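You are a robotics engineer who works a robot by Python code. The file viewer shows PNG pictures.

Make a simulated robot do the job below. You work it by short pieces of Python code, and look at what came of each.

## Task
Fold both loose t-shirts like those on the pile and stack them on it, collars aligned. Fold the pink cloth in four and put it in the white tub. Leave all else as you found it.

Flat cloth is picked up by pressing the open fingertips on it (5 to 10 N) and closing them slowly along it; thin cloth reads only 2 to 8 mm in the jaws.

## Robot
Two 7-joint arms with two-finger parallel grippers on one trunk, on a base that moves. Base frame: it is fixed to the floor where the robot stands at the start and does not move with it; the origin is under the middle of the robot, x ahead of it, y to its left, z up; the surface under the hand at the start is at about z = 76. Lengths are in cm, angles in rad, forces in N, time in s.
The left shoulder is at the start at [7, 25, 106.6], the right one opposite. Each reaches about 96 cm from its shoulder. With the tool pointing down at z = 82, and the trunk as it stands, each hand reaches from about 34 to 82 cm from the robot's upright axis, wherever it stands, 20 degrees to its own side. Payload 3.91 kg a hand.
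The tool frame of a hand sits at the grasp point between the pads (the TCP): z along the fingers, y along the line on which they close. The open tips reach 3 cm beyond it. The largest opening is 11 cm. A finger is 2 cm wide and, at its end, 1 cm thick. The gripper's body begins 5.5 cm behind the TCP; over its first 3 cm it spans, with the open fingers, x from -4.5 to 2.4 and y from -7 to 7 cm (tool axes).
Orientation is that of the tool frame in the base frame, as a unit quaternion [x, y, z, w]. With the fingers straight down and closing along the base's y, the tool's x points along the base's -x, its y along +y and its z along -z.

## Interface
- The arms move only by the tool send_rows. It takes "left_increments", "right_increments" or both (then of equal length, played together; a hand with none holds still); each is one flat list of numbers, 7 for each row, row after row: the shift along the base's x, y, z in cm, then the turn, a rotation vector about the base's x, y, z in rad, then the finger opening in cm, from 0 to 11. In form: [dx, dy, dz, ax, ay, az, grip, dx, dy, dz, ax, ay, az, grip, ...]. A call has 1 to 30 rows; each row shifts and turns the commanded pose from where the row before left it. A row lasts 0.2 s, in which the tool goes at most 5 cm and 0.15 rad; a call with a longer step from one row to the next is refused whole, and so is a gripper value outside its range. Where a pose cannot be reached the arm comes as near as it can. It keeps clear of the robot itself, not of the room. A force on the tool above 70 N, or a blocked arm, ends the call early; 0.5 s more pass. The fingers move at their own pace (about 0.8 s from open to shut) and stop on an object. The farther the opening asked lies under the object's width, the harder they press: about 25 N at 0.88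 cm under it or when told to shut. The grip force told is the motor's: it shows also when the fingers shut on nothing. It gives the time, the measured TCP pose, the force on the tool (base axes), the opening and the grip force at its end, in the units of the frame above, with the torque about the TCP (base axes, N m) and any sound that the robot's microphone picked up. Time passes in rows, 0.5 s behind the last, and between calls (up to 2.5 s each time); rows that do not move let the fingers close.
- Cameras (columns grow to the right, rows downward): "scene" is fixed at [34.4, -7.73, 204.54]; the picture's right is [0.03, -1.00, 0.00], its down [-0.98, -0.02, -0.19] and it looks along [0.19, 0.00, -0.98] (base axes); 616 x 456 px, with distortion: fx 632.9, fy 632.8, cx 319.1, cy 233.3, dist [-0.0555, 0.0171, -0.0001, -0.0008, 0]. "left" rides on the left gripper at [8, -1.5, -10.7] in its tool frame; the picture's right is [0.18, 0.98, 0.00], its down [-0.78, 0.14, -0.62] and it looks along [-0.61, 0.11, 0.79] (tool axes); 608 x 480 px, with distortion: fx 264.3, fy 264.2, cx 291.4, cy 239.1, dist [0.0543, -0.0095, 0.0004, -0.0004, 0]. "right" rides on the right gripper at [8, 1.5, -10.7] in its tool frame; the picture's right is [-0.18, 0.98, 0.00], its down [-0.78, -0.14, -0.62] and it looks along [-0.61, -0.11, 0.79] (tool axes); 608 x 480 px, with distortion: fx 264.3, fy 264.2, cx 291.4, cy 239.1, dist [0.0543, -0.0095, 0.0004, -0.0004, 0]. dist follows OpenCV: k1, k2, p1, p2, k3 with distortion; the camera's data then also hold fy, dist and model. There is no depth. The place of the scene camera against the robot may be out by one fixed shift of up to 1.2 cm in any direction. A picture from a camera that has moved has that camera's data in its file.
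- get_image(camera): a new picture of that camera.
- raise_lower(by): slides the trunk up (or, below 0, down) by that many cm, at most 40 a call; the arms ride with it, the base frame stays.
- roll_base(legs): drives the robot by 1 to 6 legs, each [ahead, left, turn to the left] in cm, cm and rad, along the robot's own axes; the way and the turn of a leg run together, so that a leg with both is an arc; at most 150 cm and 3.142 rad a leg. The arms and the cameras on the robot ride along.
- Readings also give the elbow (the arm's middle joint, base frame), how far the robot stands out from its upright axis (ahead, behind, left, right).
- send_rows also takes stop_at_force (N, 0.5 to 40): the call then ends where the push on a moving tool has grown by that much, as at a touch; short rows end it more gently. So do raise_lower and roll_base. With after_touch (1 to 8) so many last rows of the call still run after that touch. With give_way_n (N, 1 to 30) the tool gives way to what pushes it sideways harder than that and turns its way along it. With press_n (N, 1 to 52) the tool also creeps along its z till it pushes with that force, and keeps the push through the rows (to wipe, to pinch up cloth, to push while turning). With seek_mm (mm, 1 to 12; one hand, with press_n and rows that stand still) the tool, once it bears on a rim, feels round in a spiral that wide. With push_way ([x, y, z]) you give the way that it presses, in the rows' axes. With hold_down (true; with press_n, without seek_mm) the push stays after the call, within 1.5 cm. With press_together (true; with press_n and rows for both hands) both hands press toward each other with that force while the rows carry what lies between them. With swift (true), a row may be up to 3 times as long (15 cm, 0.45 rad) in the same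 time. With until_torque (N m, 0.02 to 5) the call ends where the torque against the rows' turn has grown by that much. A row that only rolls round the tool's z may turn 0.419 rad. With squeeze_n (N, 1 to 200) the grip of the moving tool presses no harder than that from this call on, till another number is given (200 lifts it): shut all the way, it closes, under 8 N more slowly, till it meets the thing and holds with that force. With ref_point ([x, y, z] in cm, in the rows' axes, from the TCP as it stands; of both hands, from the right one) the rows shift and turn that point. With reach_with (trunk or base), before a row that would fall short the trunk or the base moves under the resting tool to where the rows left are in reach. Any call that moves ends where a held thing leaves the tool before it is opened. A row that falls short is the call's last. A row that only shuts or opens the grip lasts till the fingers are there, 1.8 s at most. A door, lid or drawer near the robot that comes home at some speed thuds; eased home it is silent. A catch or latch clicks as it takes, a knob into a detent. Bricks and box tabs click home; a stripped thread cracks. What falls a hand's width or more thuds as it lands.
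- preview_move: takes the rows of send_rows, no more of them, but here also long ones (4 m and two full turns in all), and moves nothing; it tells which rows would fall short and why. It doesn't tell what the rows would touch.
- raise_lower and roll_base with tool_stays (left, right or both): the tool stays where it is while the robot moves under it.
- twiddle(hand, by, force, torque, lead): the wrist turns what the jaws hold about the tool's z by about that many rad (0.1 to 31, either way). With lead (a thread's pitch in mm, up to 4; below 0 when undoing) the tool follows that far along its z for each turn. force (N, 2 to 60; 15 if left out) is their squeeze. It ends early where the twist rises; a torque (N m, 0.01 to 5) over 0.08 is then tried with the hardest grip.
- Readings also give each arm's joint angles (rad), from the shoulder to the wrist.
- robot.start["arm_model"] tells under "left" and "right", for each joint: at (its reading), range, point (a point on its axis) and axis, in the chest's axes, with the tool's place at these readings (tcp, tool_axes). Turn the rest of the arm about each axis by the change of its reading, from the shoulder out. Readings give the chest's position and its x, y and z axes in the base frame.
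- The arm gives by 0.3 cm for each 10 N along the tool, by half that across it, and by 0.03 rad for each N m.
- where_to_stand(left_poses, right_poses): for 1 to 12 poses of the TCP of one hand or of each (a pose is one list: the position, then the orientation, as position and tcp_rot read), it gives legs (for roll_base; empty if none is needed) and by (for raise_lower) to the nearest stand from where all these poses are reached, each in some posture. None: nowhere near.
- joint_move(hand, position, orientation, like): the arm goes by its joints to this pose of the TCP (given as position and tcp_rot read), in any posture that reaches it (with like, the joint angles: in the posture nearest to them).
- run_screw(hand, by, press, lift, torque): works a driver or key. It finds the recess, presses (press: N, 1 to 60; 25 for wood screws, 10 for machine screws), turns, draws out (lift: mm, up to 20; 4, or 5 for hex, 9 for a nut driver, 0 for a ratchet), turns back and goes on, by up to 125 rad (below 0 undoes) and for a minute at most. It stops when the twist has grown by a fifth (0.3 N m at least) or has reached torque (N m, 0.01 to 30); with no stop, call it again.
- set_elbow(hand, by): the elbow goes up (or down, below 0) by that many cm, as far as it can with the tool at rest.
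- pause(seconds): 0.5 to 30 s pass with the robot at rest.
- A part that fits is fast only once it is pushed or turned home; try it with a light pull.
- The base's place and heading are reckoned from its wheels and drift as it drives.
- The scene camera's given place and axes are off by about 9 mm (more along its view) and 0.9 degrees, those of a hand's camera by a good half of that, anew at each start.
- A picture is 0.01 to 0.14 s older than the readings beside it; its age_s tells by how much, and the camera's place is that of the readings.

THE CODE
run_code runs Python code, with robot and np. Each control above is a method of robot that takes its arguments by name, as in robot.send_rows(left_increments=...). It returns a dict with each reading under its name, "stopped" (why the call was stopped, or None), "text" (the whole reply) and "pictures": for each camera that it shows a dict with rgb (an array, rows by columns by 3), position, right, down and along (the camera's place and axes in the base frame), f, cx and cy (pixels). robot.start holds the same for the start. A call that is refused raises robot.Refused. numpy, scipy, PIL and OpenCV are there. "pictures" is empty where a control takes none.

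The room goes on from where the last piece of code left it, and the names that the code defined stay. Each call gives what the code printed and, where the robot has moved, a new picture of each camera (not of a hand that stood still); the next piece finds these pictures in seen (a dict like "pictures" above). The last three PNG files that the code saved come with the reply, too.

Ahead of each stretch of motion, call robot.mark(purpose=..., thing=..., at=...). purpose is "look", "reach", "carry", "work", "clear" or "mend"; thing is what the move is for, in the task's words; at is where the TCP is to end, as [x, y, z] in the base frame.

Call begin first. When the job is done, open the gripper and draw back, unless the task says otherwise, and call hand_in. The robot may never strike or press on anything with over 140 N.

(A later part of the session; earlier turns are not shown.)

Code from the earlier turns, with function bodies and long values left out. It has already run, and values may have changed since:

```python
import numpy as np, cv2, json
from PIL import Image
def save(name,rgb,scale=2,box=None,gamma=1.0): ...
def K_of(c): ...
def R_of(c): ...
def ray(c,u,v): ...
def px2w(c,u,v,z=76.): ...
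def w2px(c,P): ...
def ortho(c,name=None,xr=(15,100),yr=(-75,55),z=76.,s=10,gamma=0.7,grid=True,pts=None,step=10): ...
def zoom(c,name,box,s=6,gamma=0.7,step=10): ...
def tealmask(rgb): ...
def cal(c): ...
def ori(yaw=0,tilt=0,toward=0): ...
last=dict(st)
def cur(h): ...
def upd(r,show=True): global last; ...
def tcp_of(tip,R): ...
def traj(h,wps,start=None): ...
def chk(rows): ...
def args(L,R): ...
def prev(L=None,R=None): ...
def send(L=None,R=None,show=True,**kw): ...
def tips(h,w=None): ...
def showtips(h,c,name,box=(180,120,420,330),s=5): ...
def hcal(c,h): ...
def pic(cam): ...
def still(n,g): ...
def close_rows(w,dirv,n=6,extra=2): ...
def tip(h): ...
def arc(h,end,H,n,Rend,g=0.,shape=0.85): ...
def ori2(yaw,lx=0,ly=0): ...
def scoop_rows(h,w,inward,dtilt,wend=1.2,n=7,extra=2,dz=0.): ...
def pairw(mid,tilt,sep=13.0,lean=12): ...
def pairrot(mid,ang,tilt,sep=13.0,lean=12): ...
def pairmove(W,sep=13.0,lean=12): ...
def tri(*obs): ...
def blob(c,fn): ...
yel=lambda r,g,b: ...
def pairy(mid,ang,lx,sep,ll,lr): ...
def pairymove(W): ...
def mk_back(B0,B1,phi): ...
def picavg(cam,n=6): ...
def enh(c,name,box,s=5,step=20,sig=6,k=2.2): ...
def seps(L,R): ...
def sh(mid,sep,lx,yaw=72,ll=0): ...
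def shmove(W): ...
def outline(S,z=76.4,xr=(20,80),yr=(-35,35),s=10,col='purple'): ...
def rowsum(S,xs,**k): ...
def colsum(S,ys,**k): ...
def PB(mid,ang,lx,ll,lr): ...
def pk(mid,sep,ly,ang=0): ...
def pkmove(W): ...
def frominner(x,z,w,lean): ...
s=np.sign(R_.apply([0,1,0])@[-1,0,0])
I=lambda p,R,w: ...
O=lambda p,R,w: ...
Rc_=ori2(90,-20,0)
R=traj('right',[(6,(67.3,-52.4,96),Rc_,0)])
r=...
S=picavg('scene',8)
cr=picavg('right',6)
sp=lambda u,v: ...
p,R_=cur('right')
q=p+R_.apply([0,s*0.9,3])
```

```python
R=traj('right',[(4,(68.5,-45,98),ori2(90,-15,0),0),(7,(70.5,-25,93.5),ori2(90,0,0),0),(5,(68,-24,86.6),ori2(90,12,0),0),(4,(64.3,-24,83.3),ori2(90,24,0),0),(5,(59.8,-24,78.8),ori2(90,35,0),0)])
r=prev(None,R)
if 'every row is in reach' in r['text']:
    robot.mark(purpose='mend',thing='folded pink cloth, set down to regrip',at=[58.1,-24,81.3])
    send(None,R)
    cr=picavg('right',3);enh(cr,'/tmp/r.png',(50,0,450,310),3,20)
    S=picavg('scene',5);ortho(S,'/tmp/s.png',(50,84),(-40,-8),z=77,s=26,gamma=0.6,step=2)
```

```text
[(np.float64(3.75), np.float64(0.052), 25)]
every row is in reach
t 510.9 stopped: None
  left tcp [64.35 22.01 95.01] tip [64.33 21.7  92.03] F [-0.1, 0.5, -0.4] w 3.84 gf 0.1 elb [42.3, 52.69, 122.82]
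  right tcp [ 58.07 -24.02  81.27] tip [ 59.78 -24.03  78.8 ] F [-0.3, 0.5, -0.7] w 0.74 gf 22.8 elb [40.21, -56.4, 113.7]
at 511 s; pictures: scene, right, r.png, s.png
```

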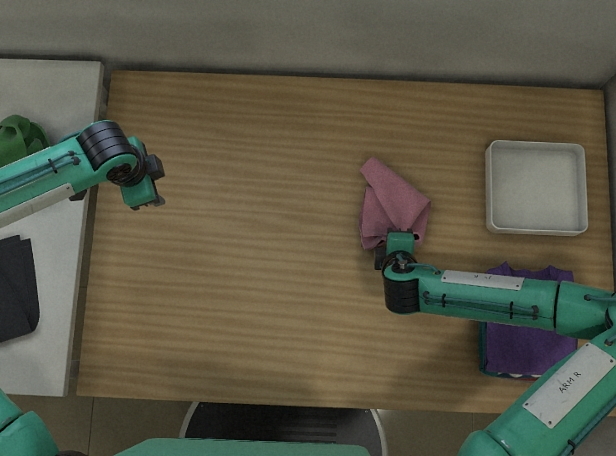

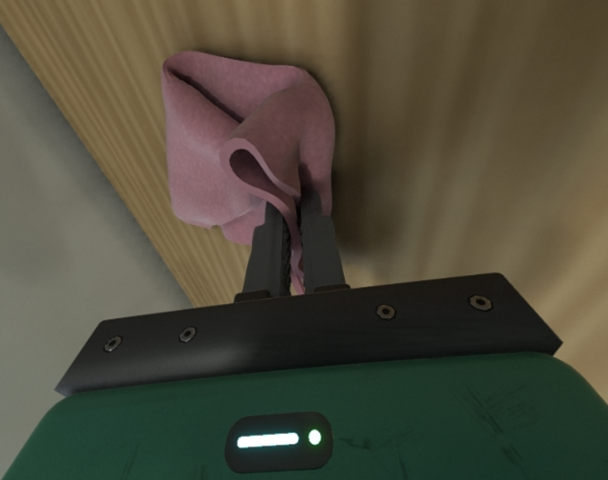

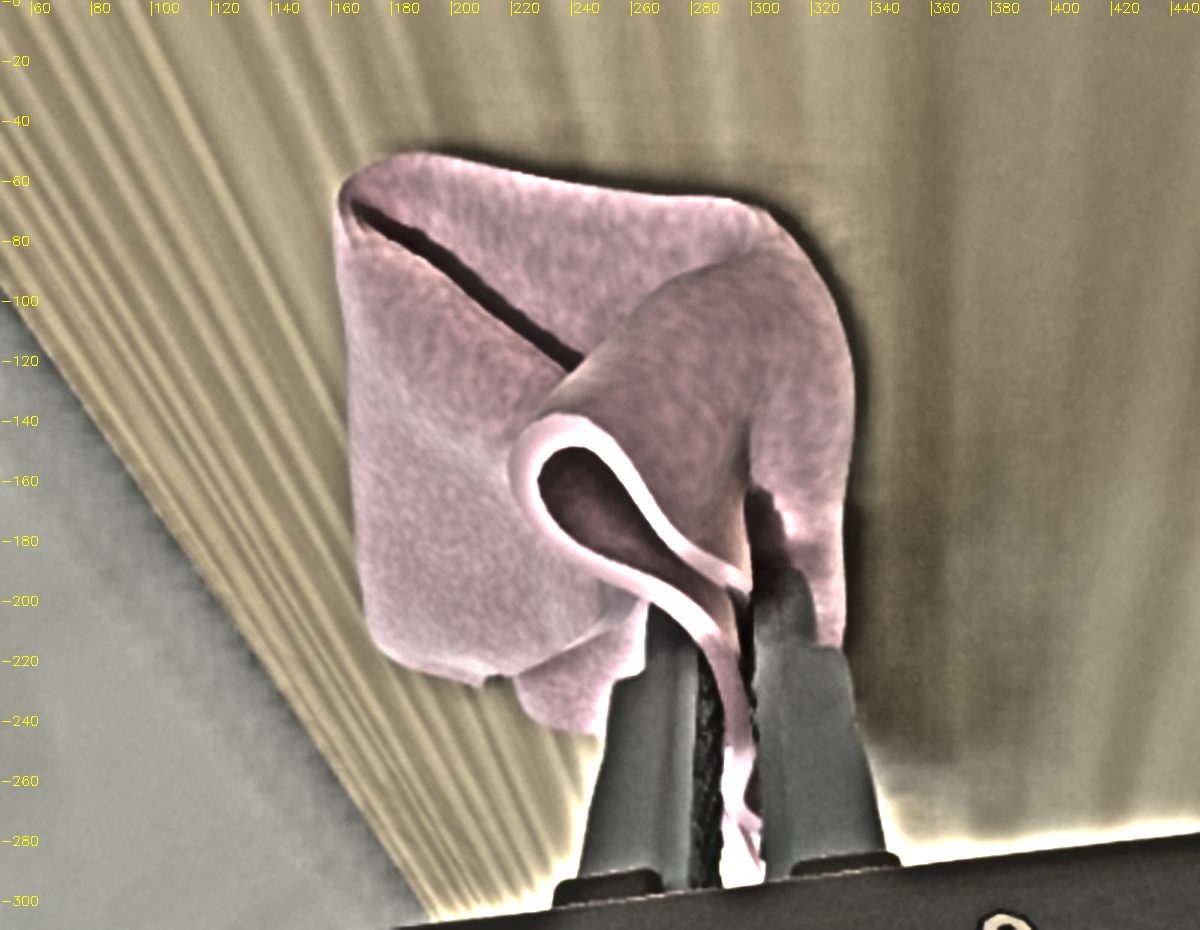

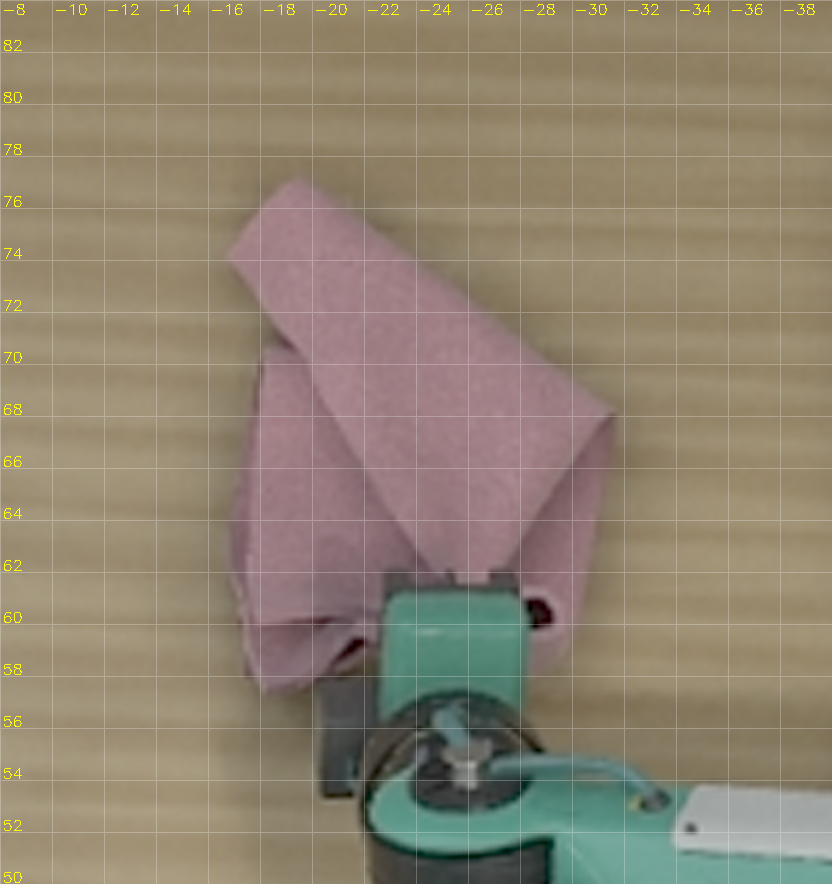

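```python
R=traj('right',[(3,(59.2,-24,78.8),None,2.8),(4,(55.2,-24,78.2),ori2(90,18,0),2.8),(4,(56,-24,85),ori2(90,8,0),3.4),(8,(71,-21,86),ori2(45,0,0),3.6)])
r=prev(None,R)
if 'every row is in reach' in r['text']:
    robot.mark(purpose='mend',thing='pink cloth, slipped corner',at=[71,-21,89])
    send(None,R)
    cr=picavg('right',4);enh(cr,'/tmp/r.png',(80,0,520,310),3,20)
    S=picavg('scene',5);ortho(S,'/tmp/s.png',(50,84),(-40,-8),z=77,s=26,gamma=0.6,step=2)
```

```text
[(np.float64(3.01), np.float64(0.1), 19)]
every row is in reach
t 515.4 stopped: None
  left tcp [64.29 22.01 95.09] tip [64.27 21.69 92.11] F [-0.2, 0.2, 0.0] w 3.84 gf 0.1 elb [42.3, 52.8, 122.78]
  right tcp [ 70.92 -21.02  88.99] tip [ 70.94 -21.02  85.99] F [0.2, 0.8, -0.6] w 3.46 gf 0.1 elb [48.0, -48.21, 119.81]
at 515 s; pictures: scene, right, r.png, s.png
```

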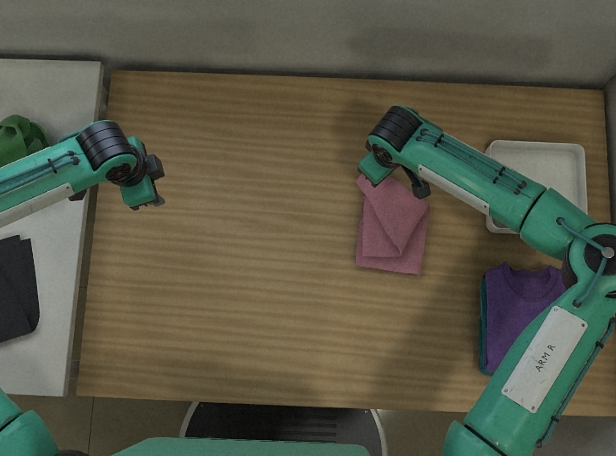

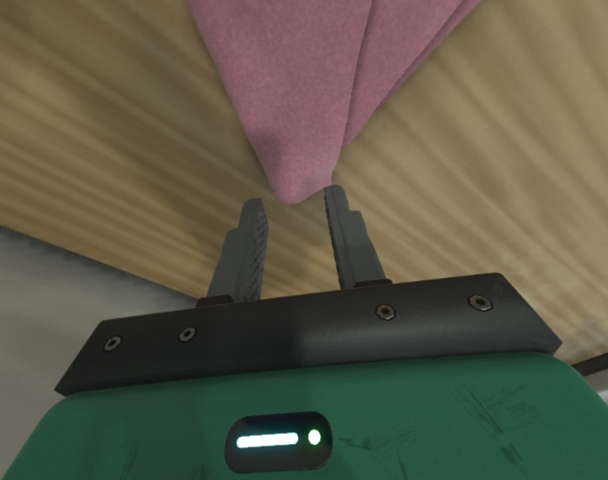

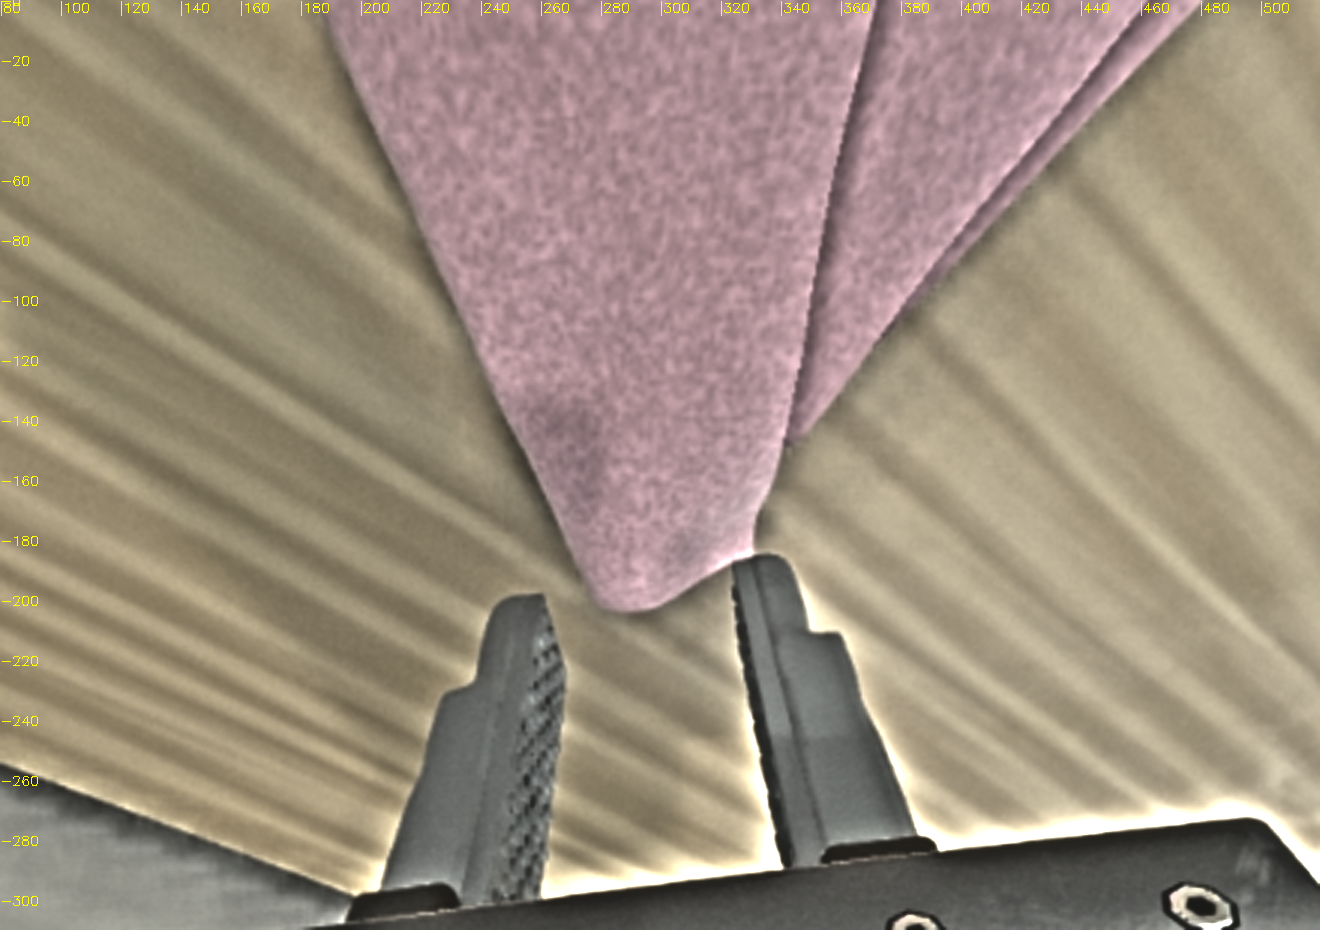

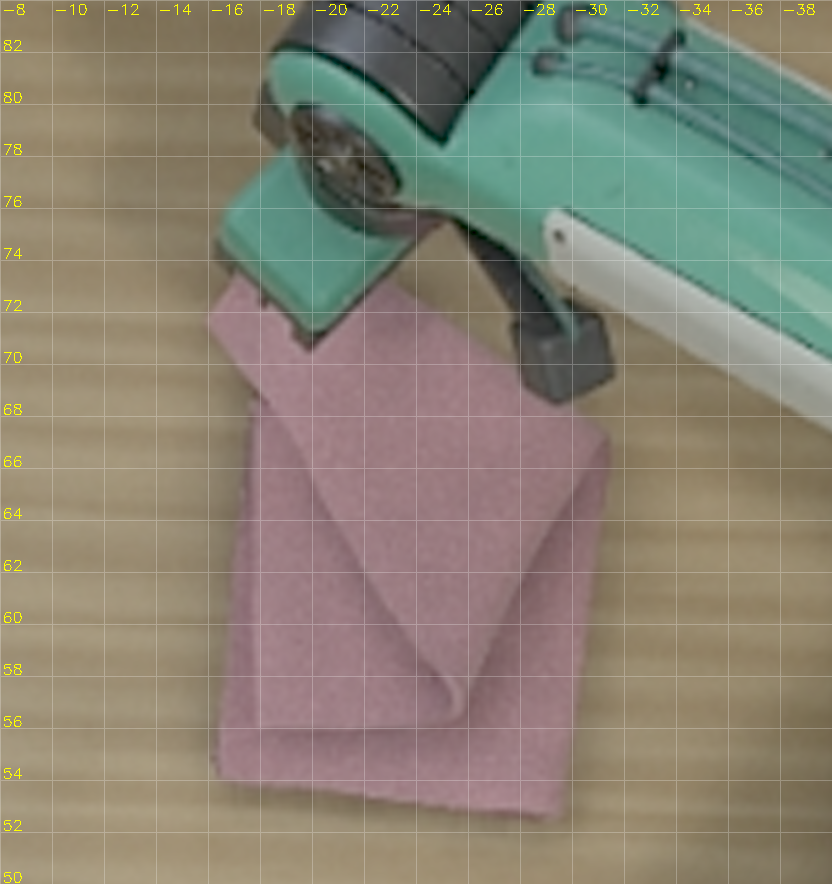

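```python
uv=w2px(S,[71.7,-16,77])[0]; print(tri((S,*uv),(cr,331,184)))
for z in (76.3,77,77.7): print(z,[px2w(cr,u,v,z).round(1)[:2].tolist() for u,v in [(331,184),(331,172),(344,147),(290,203),(278,198),(310,192),(372,2),(192,2)]])
```

```text
(array([ 71.8, -16. ,  76.1]), [0.14, 0.14])
76.3 [[71.6, -16.1], [70.7, -16.9], [68.2, -17.5], [75.6, -18.2], [75.8, -19.5], [73.4, -17.3], [60.4, -22.2], [67.0, -31.7]]
77 [[71.4, -16.4], [70.5, -17.2], [68.1, -17.7], [75.2, -18.4], [75.5, -19.7], [73.2, -17.5], [60.5, -22.3], [66.9, -31.6]]
77.7 [[71.2, -16.7], [70.3, -17.4], [68.0, -18.0], [74.9, -18.6], [75.1, -19.9], [72.9, -17.8], [60.6, -22.5], [66.8, -31.4]]
at 515 s; pictures: none, as the robot has not moved
```

```python
Rr=ori2(0,0,-8)
R=traj('right',[(6,(71.6,-17.3,79.5),Rr,2.9),(3,(71.6,-17.2,76.9),Rr,2.9)])
r=prev(None,R)
if 'every row is in reach' in r['text']:
    robot.mark(purpose='mend',thing='pink cloth, pinch the slipped corner',at=[71.6,-17.6,79.3])
    send(None,R,show=False)
    send(None,still(4,2.9),press_n=6)
    cr=picavg('right',2);a=enh(cr,None,(170,100,420,300),2,20)
    send(None,scoop_rows('right',2.9,(0,-1,0),8,wend=0.5,n=5,extra=3),press_n=6)
    cr=picavg('right',3);b=enh(cr,None,(170,100,420,300),2,20)
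    Image.fromarray(np.hstack([a,b])).save('/tmp/r.png')
```

```text
[(np.float64(1.59), np.float64(0.133), 9)]
every row is in reach
t 519.3 stopped: None
  left tcp [64.27 22.08 95.04] tip [64.25 21.76 92.06] F [-0.3, 0.2, -0.7] w 3.84 gf 0.1 elb [42.3, 52.8, 122.89]
  right tcp [ 71.68 -16.91  79.39] tip [ 71.66 -17.33  76.42] F [-0.2, 1.1, 6.7] w 2.83 gf 0.1 elb [51.6, -41.02, 114.71]
t 521.1 stopped: None
  left tcp [64.31 22.09 95.01] tip [64.29 21.77 92.03] F [-0.3, 0.3, -0.5] w 3.84 gf 0.1 elb [42.3, 52.8, 122.89]
  right tcp [ 71.7  -17.64  79.24] tip [ 71.68 -18.47  76.36] F [0.0, 1.9, 4.3] w 0.0 gf 5.8 elb [52.41, -39.1, 115.1]
at 521 s; pictures: scene, right, r.png
```

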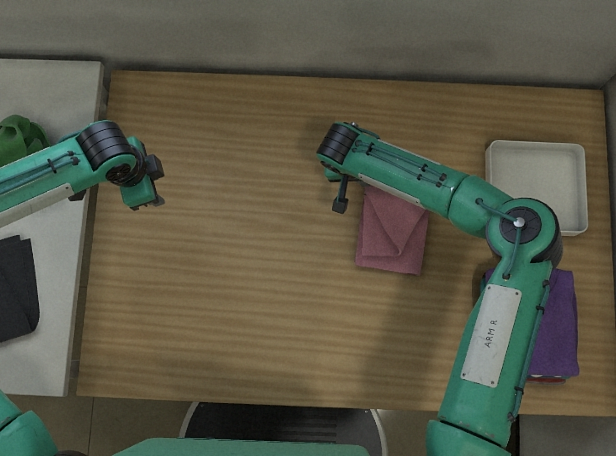

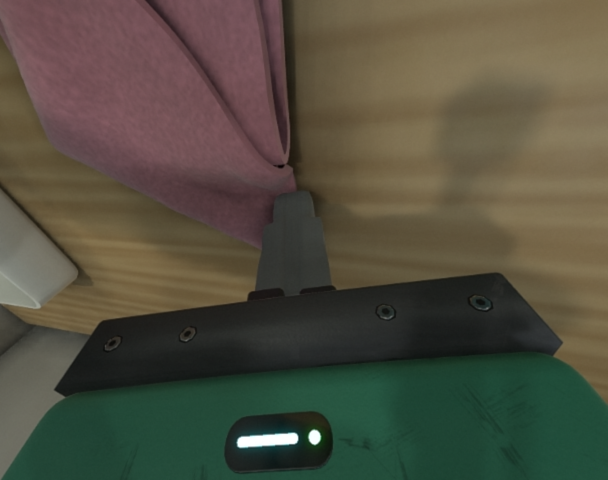

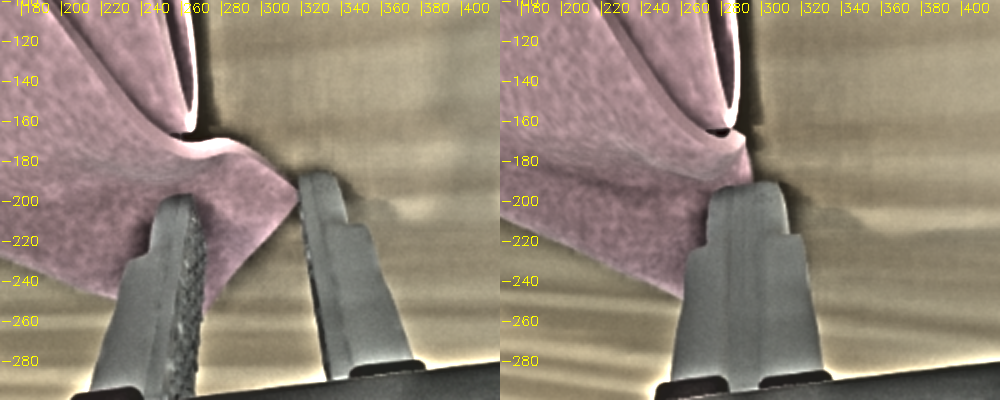

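```python
R=traj('right',[(2,(71.7,-18.3,78.6),None,0),(4,(71.5,-17.5,82.5),ori2(0,0,-10),3.8)])
robot.mark(purpose='mend',thing='pink cloth, slipped corner',at=[71.5,-17,85.5])
send(None,R)
cr=picavg('right',4);enh(cr,'/tmp/r.png',(60,0,400,280),3,20)
S=picavg('scene',5);ortho(S,'/tmp/s.png',(50,84),(-40,-8),z=77,s=26,gamma=0.6,step=2)
```

```text
t 522.9 stopped: None
  left tcp [64.36 22.05 95.02] tip [64.34 21.73 92.04] F [0.0, 0.2, -0.5] w 3.84 gf 0.1 elb [42.3, 52.8, 122.89]
  right tcp [ 71.43 -17.09  85.24] tip [ 71.44 -17.62  82.29] F [0.4, 0.4, -0.5] w 3.82 gf 0.1 elb [51.42, -42.09, 118.23]
at 523 s; pictures: scene, right, r.png, s.png
```

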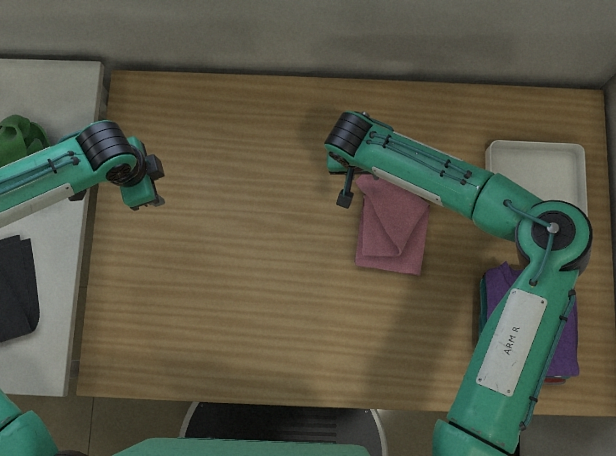

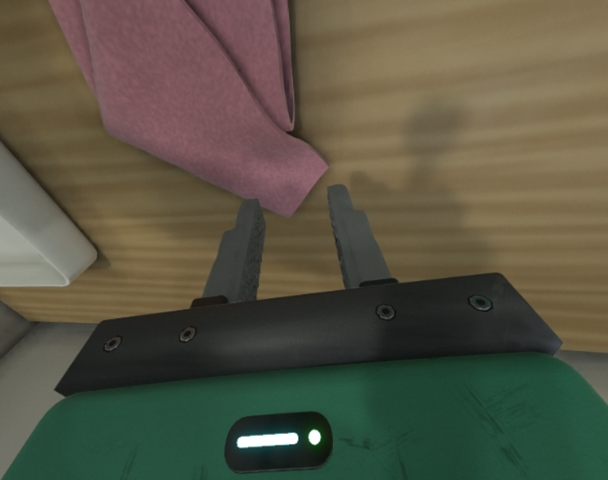

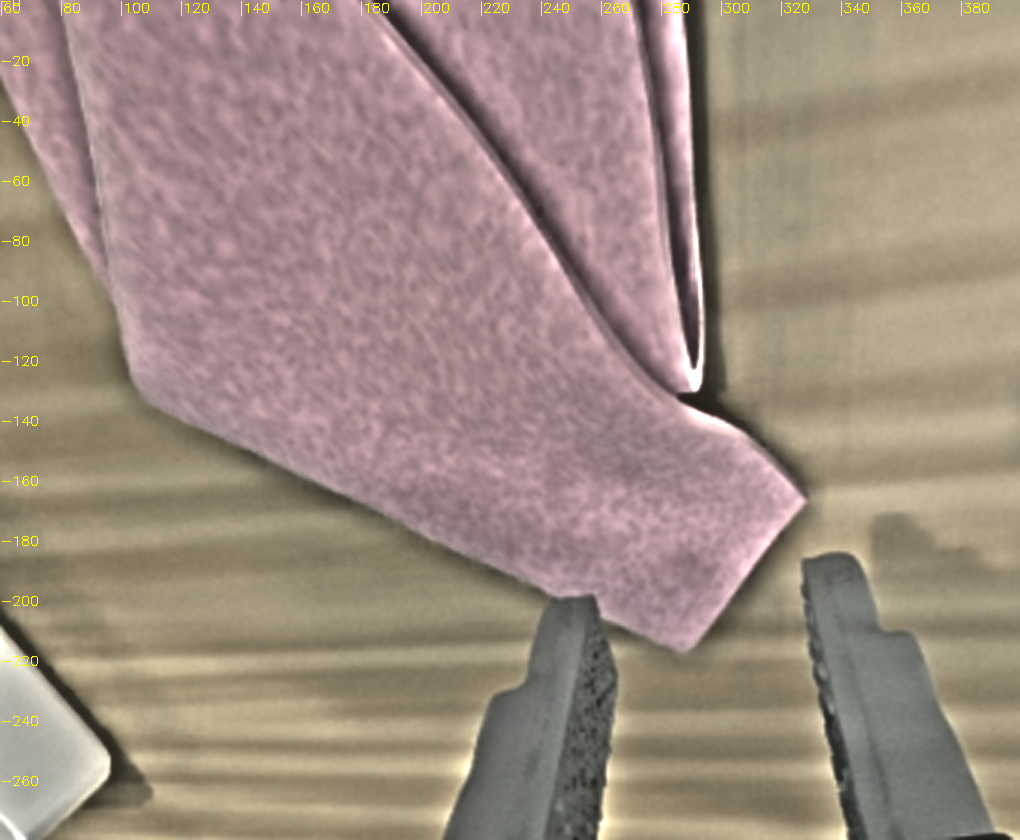

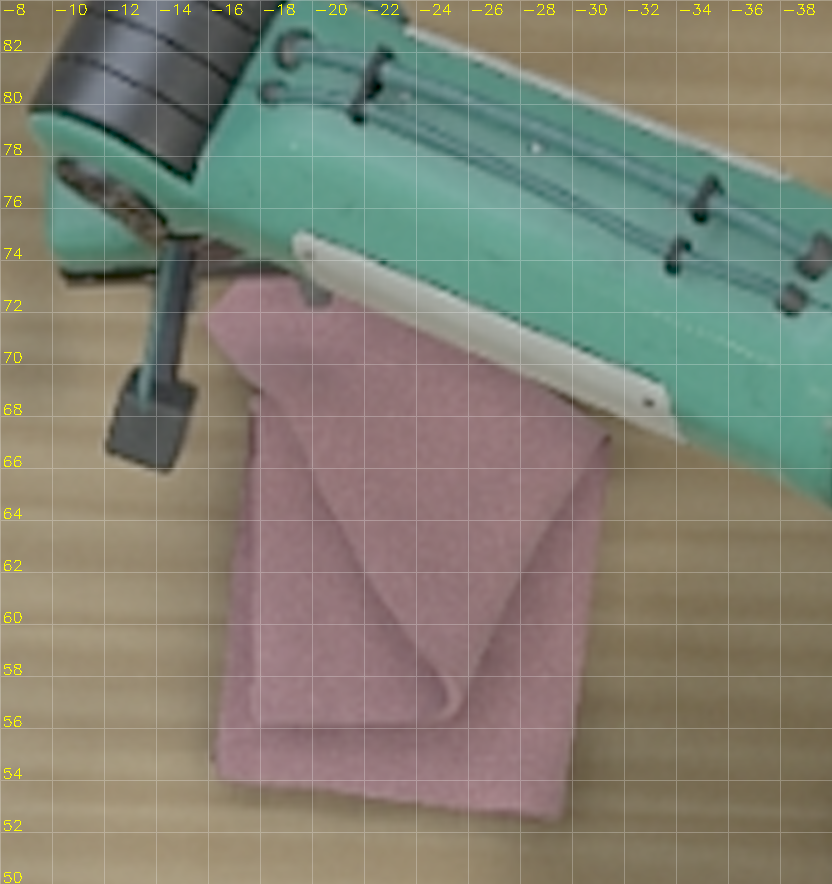

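```python
print([px2w(cr,u,v,76.4).round(1)[:2].tolist() for u,v in [(329,166),(305,142),(291,129),(288,217),(308,188)]])
Rr=ori2(88,0,0)
R=traj('right',[(11,(71.6,-16.9,79.5),Rr,4.2),(3,(71.6,-16.9,76.8),Rr,4.2)])
r=prev(None,R)
if 'every row is in reach' in r['text']:
    robot.mark(purpose='mend',thing='pink cloth, pinch the slipped corner',at=[71.6,-16.9,79.3])
    send(None,R,show=False)
    send(None,still(4,4.2),press_n=6)
    cr=picavg('right',2);a=enh(cr,None,(170,100,420,300),2,20)
    Image.fromarray(a).save('/tmp/r.png')
```

```text
[[71.7, -16.0], [69.7, -17.5], [68.7, -18.4], [76.1, -20.1], [73.4, -17.8]]
[(np.float64(1.06), np.float64(0.141), 14)]
every row is in reach
t 527.0 stopped: None
  left tcp [64.31 22.04 95.05] tip [64.29 21.72 92.07] F [-0.2, 0.2, -0.6] w 3.84 gf 0.1 elb [42.3, 52.8, 122.89]
  right tcp [ 71.58 -16.84  79.24] tip [ 71.58 -16.86  76.24] F [-0.4, 0.5, 5.3] w 4.1 gf 0.1 elb [50.57, -43.2, 114.28]
at 527 s; pictures: scene, right, r.png
```

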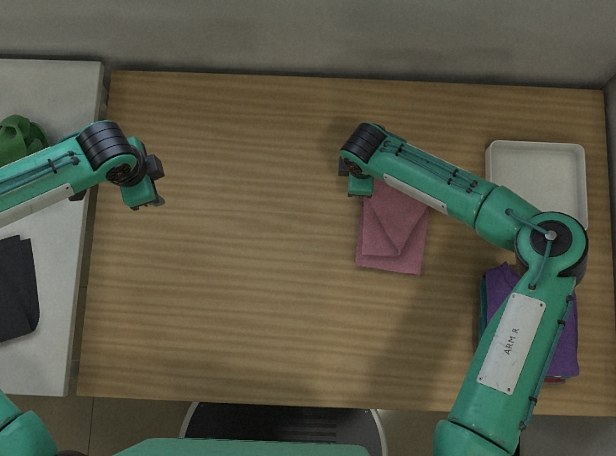

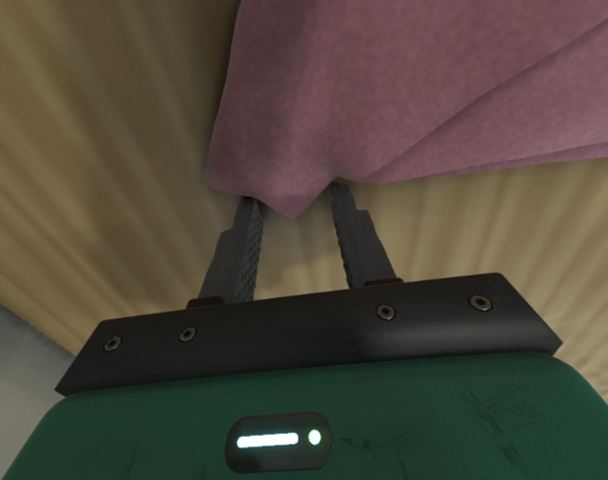

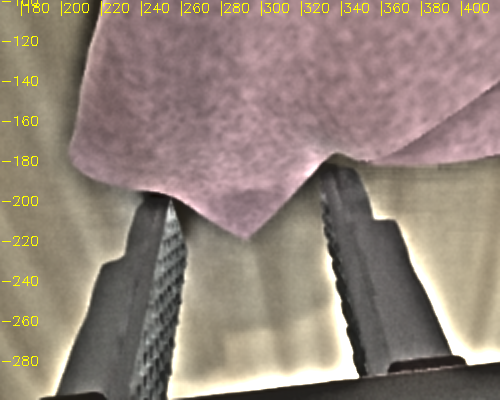

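```python
R=traj('right',[(2,(71.7,-16.9,78.3),Rr,4.0),(2,(71.9,-17.9,78.2),Rr,4.0),(2,(71.9,-17.9,76.8),Rr,4.0)])
robot.mark(purpose='mend',thing='pink cloth, pinch the slipped corner',at=[71.9,-17.9,79.3])
send(None,R,show=False)
send(None,still(4,4.0),press_n=6)
cr=picavg('right',2);a=enh(cr,None,(170,100,420,300),2,20)
send(None,close_rows(4.0,(0,0,0),n=7,extra=3),press_n=6)
cr=picavg('right',3);b=enh(cr,None,(170,100,420,300),2,20)
Image.fromarray(np.hstack([a,b])).save('/tmp/r.png')
```

```text
t 529.6 stopped: None
  left tcp [64.31 22.03 95.05] tip [64.29 21.71 92.07] F [-0.4, 0.5, -0.4] w 3.84 gf 0.2 elb [42.3, 52.8, 122.89]
  right tcp [ 71.95 -17.91  79.47] tip [ 71.94 -17.9   76.47] F [0.0, -0.2, 5.0] w 4.03 gf 0.1 elb [50.09, -44.02, 114.12]
t 536.7 stopped: None
  left tcp [64.32 22.05 95.04] tip [64.3  21.73 92.06] F [-0.4, 0.6, -0.5] w 3.84 gf 0.0 elb [42.3, 52.8, 122.89]
  right tcp [ 71.95 -17.87  79.42] tip [ 71.95 -17.88  76.42] F [-0.3, 0.9, 6.0] w 0.77 gf 6.1 elb [50.21, -43.99, 114.1]
at 537 s; pictures: scene, right, r.png
```

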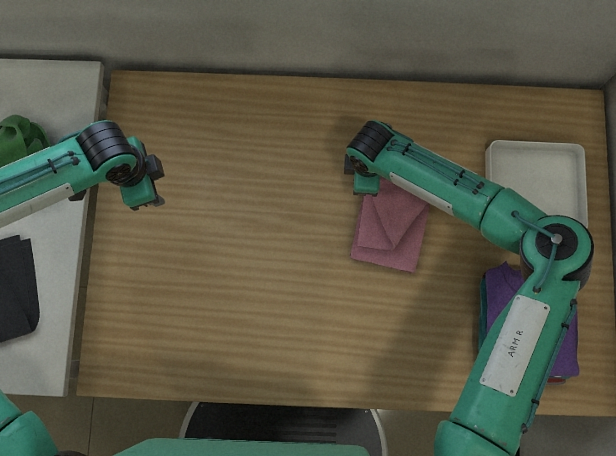

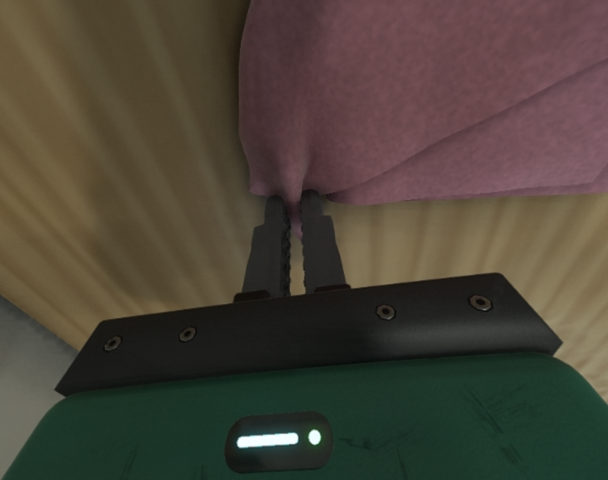

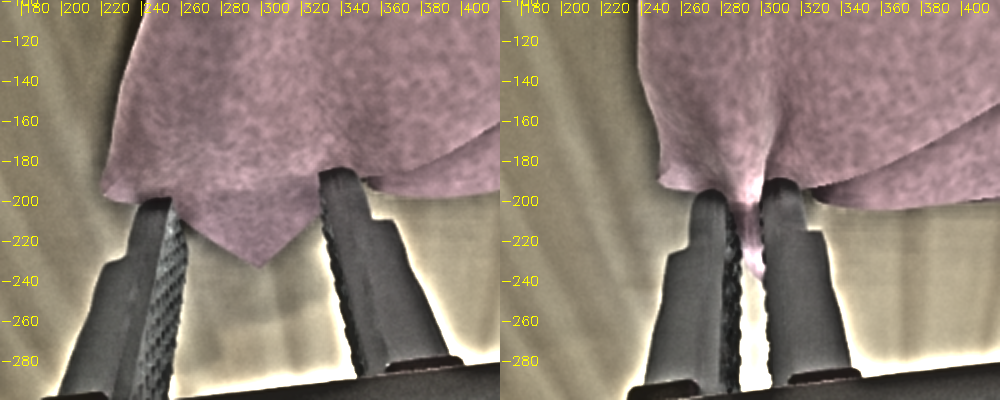

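```python
R=traj('right',[(5,(71.0,-17.5,80.0),Rr,0)])
robot.mark(purpose='mend',thing='pink cloth, swing the slipped layer back',at=[71,-17.5,83])
send(None,R)
cr=picavg('right',3);enh(cr,'/tmp/r.png',(150,0,608,300),3,20)
cl=picavg('left',8);zoom(cl,'/tmp/l.png',(200,220,360,310),7,0.5,0)
S=picavg('scene',5);ortho(S,'/tmp/s.png',(50,84),(-40,-8),z=77,s=26,gamma=0.6,step=2)
```

```text
t 538.3 stopped: None
  left tcp [64.36 22.02 95.03] tip [64.34 21.7  92.05] F [-0.3, 0.3, -0.3] w 3.84 gf 0.1 elb [42.3, 52.8, 122.89]
  right tcp [ 70.96 -17.62  82.75] tip [ 70.96 -17.6   79.75] F [0.0, 0.6, -0.6] w 0.72 gf 4.7 elb [49.71, -45.18, 115.68]
at 538 s; pictures: scene, right, r.png, l.png, s.png
```

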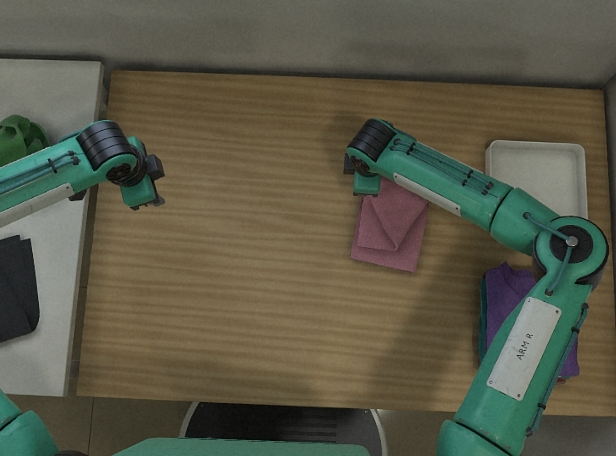

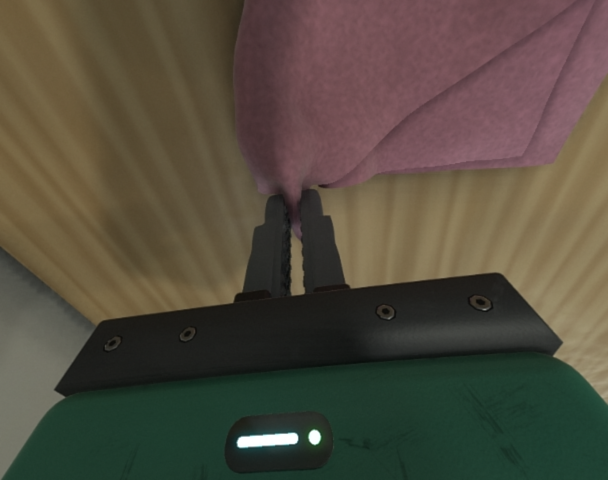

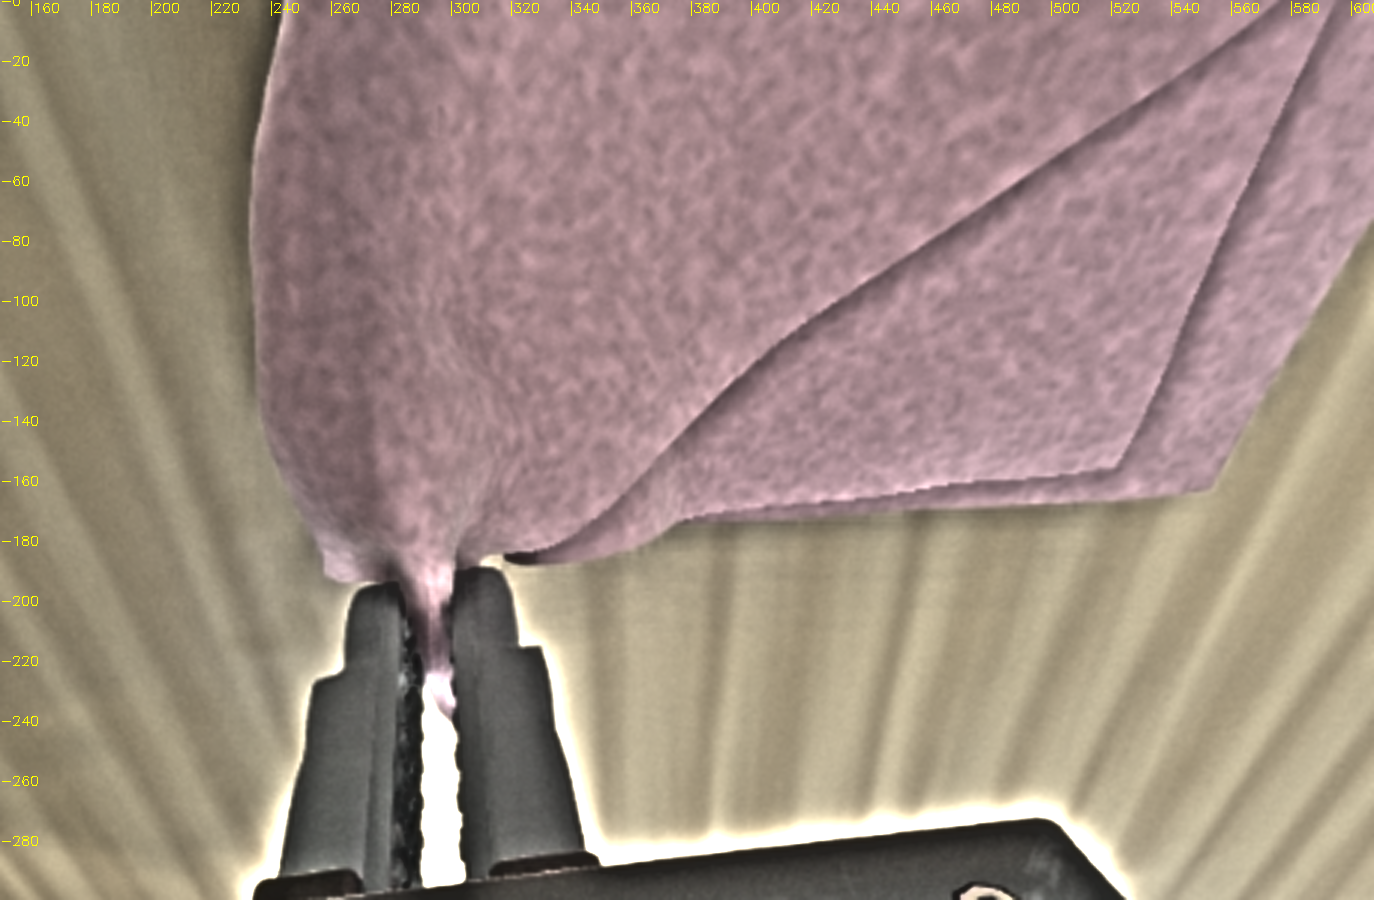

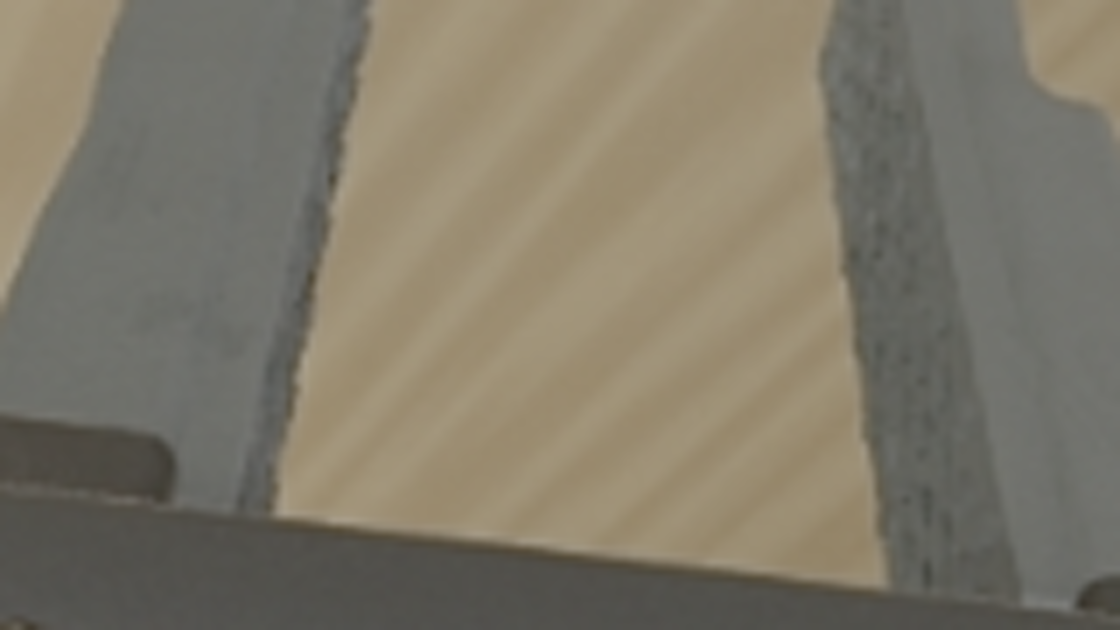

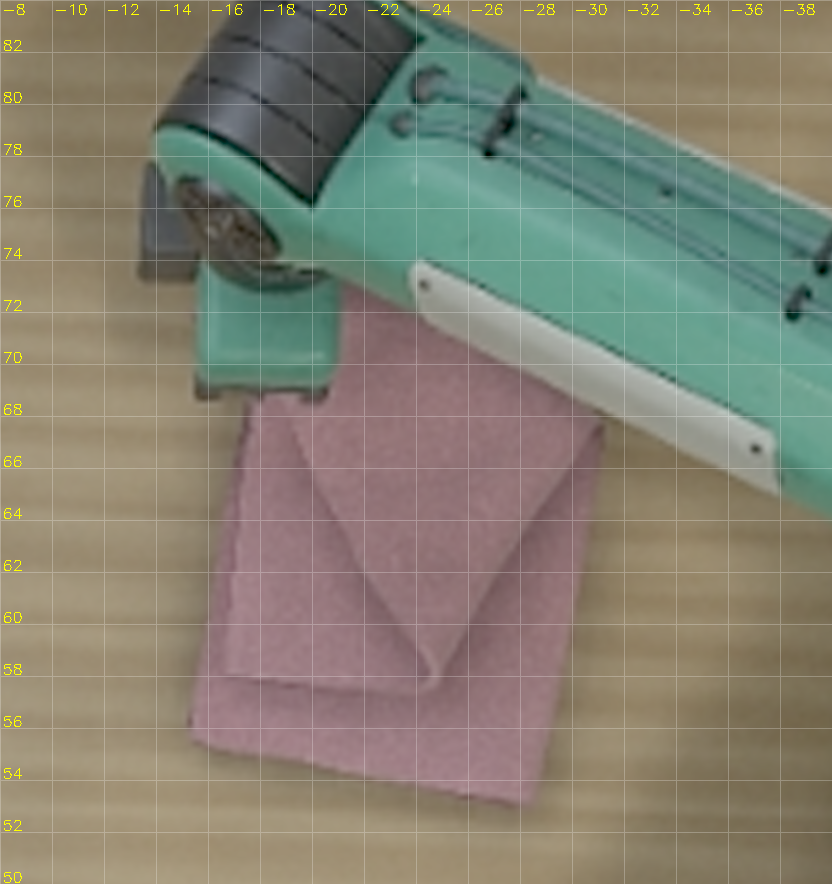

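```python
R=traj('right',[(8,(64,-16.2,79.6),ori2(110,0,0),0)])
r=prev(None,R)
if 'every row is in reach' in r['text']:
    send(None,R)
    cr=picavg('right',3);enh(cr,'/tmp/r.png',(50,0,608,300),2,50)
    S=picavg('scene',5);ortho(S,'/tmp/s.png',(46,80),(-40,-8),z=77,s=26,gamma=0.6,step=2)
```

```text
[(np.float64(0.89), np.float64(0.048), 8)]
every row is in reach
t 540.9 stopped: None
  left tcp [64.35 22.02 95.03] tip [64.33 21.7  92.05] F [-0.2, 0.4, -0.3] w 3.84 gf 0.0 elb [42.29, 52.8, 122.81]
  right tcp [ 64.   -16.13  82.58] tip [ 64.   -16.12  79.58] F [0.4, 0.7, -0.4] w 0.72 gf 4.2 elb [48.7, -46.88, 116.32]
at 541 s; pictures: scene, right, r.png, s.png
```

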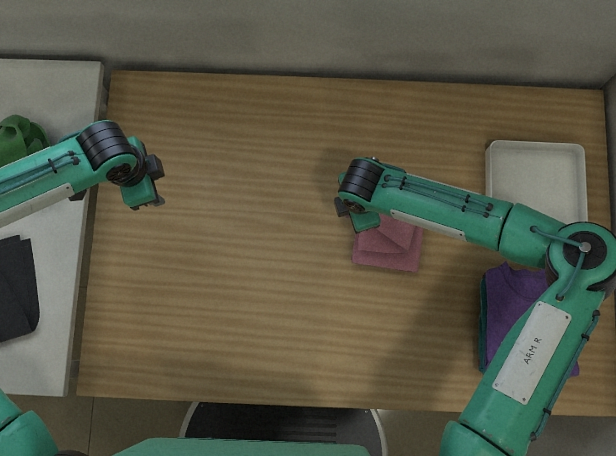

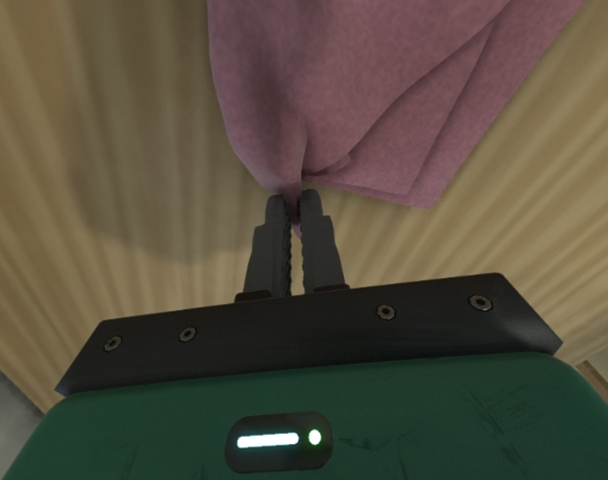

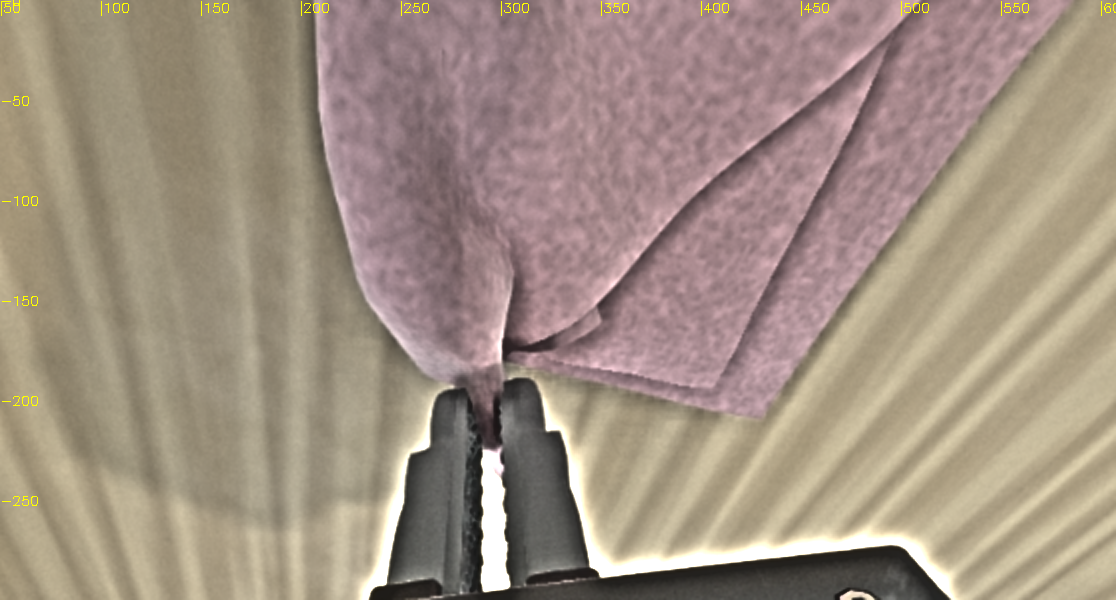

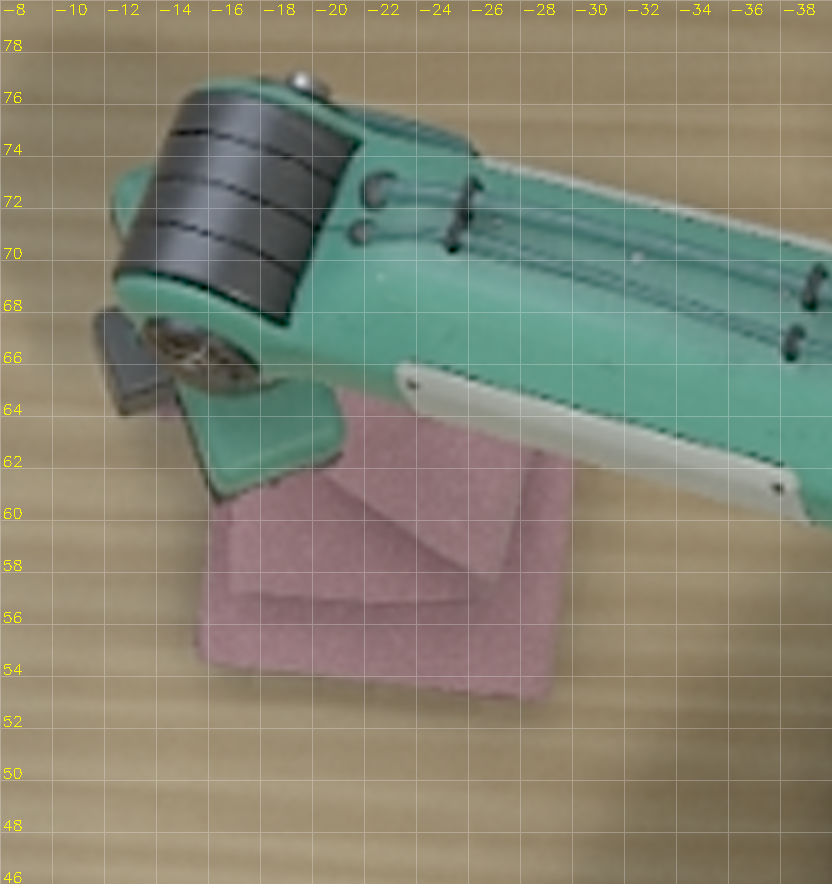

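```python
R=traj('right',[(2,(63.0,-15.6,79.0),ori2(113,0,0),0),(3,(62.5,-15.0,79.0),None,2.6),(4,(62,-12.5,85),ori2(100,0,-6),4.0)])
r=prev(None,R)
if 'every row is in reach' in r['text']:
    robot.mark(purpose='mend',thing='pink cloth, free the caught edge',at=[62,-12.2,88])
    send(None,R)
    cr=picavg('right',4);enh(cr,'/tmp/r.png',(100,0,560,300),3,20)
    S=picavg('scene',5);ortho(S,'/tmp/s.png',(46,80),(-40,-8),z=77,s=26,gamma=0.6,step=2)
```

```text
[(np.float64(2.43), np.float64(0.062), 9)]
every row is in reach
t 543.3 stopped: None
  left tcp [64.36 22.04 95.01] tip [64.34 21.72 92.03] F [-0.2, 0.5, -0.2] w 3.84 gf 0.0 elb [42.3, 52.7, 122.91]
  right tcp [ 62.02 -12.04  88.  ] tip [ 62.02 -12.38  85.02] F [0.6, 0.4, -0.4] w 4.06 gf 0.1 elb [50.8, -43.2, 119.61]
at 543 s; pictures: scene, right, r.png, s.png
```

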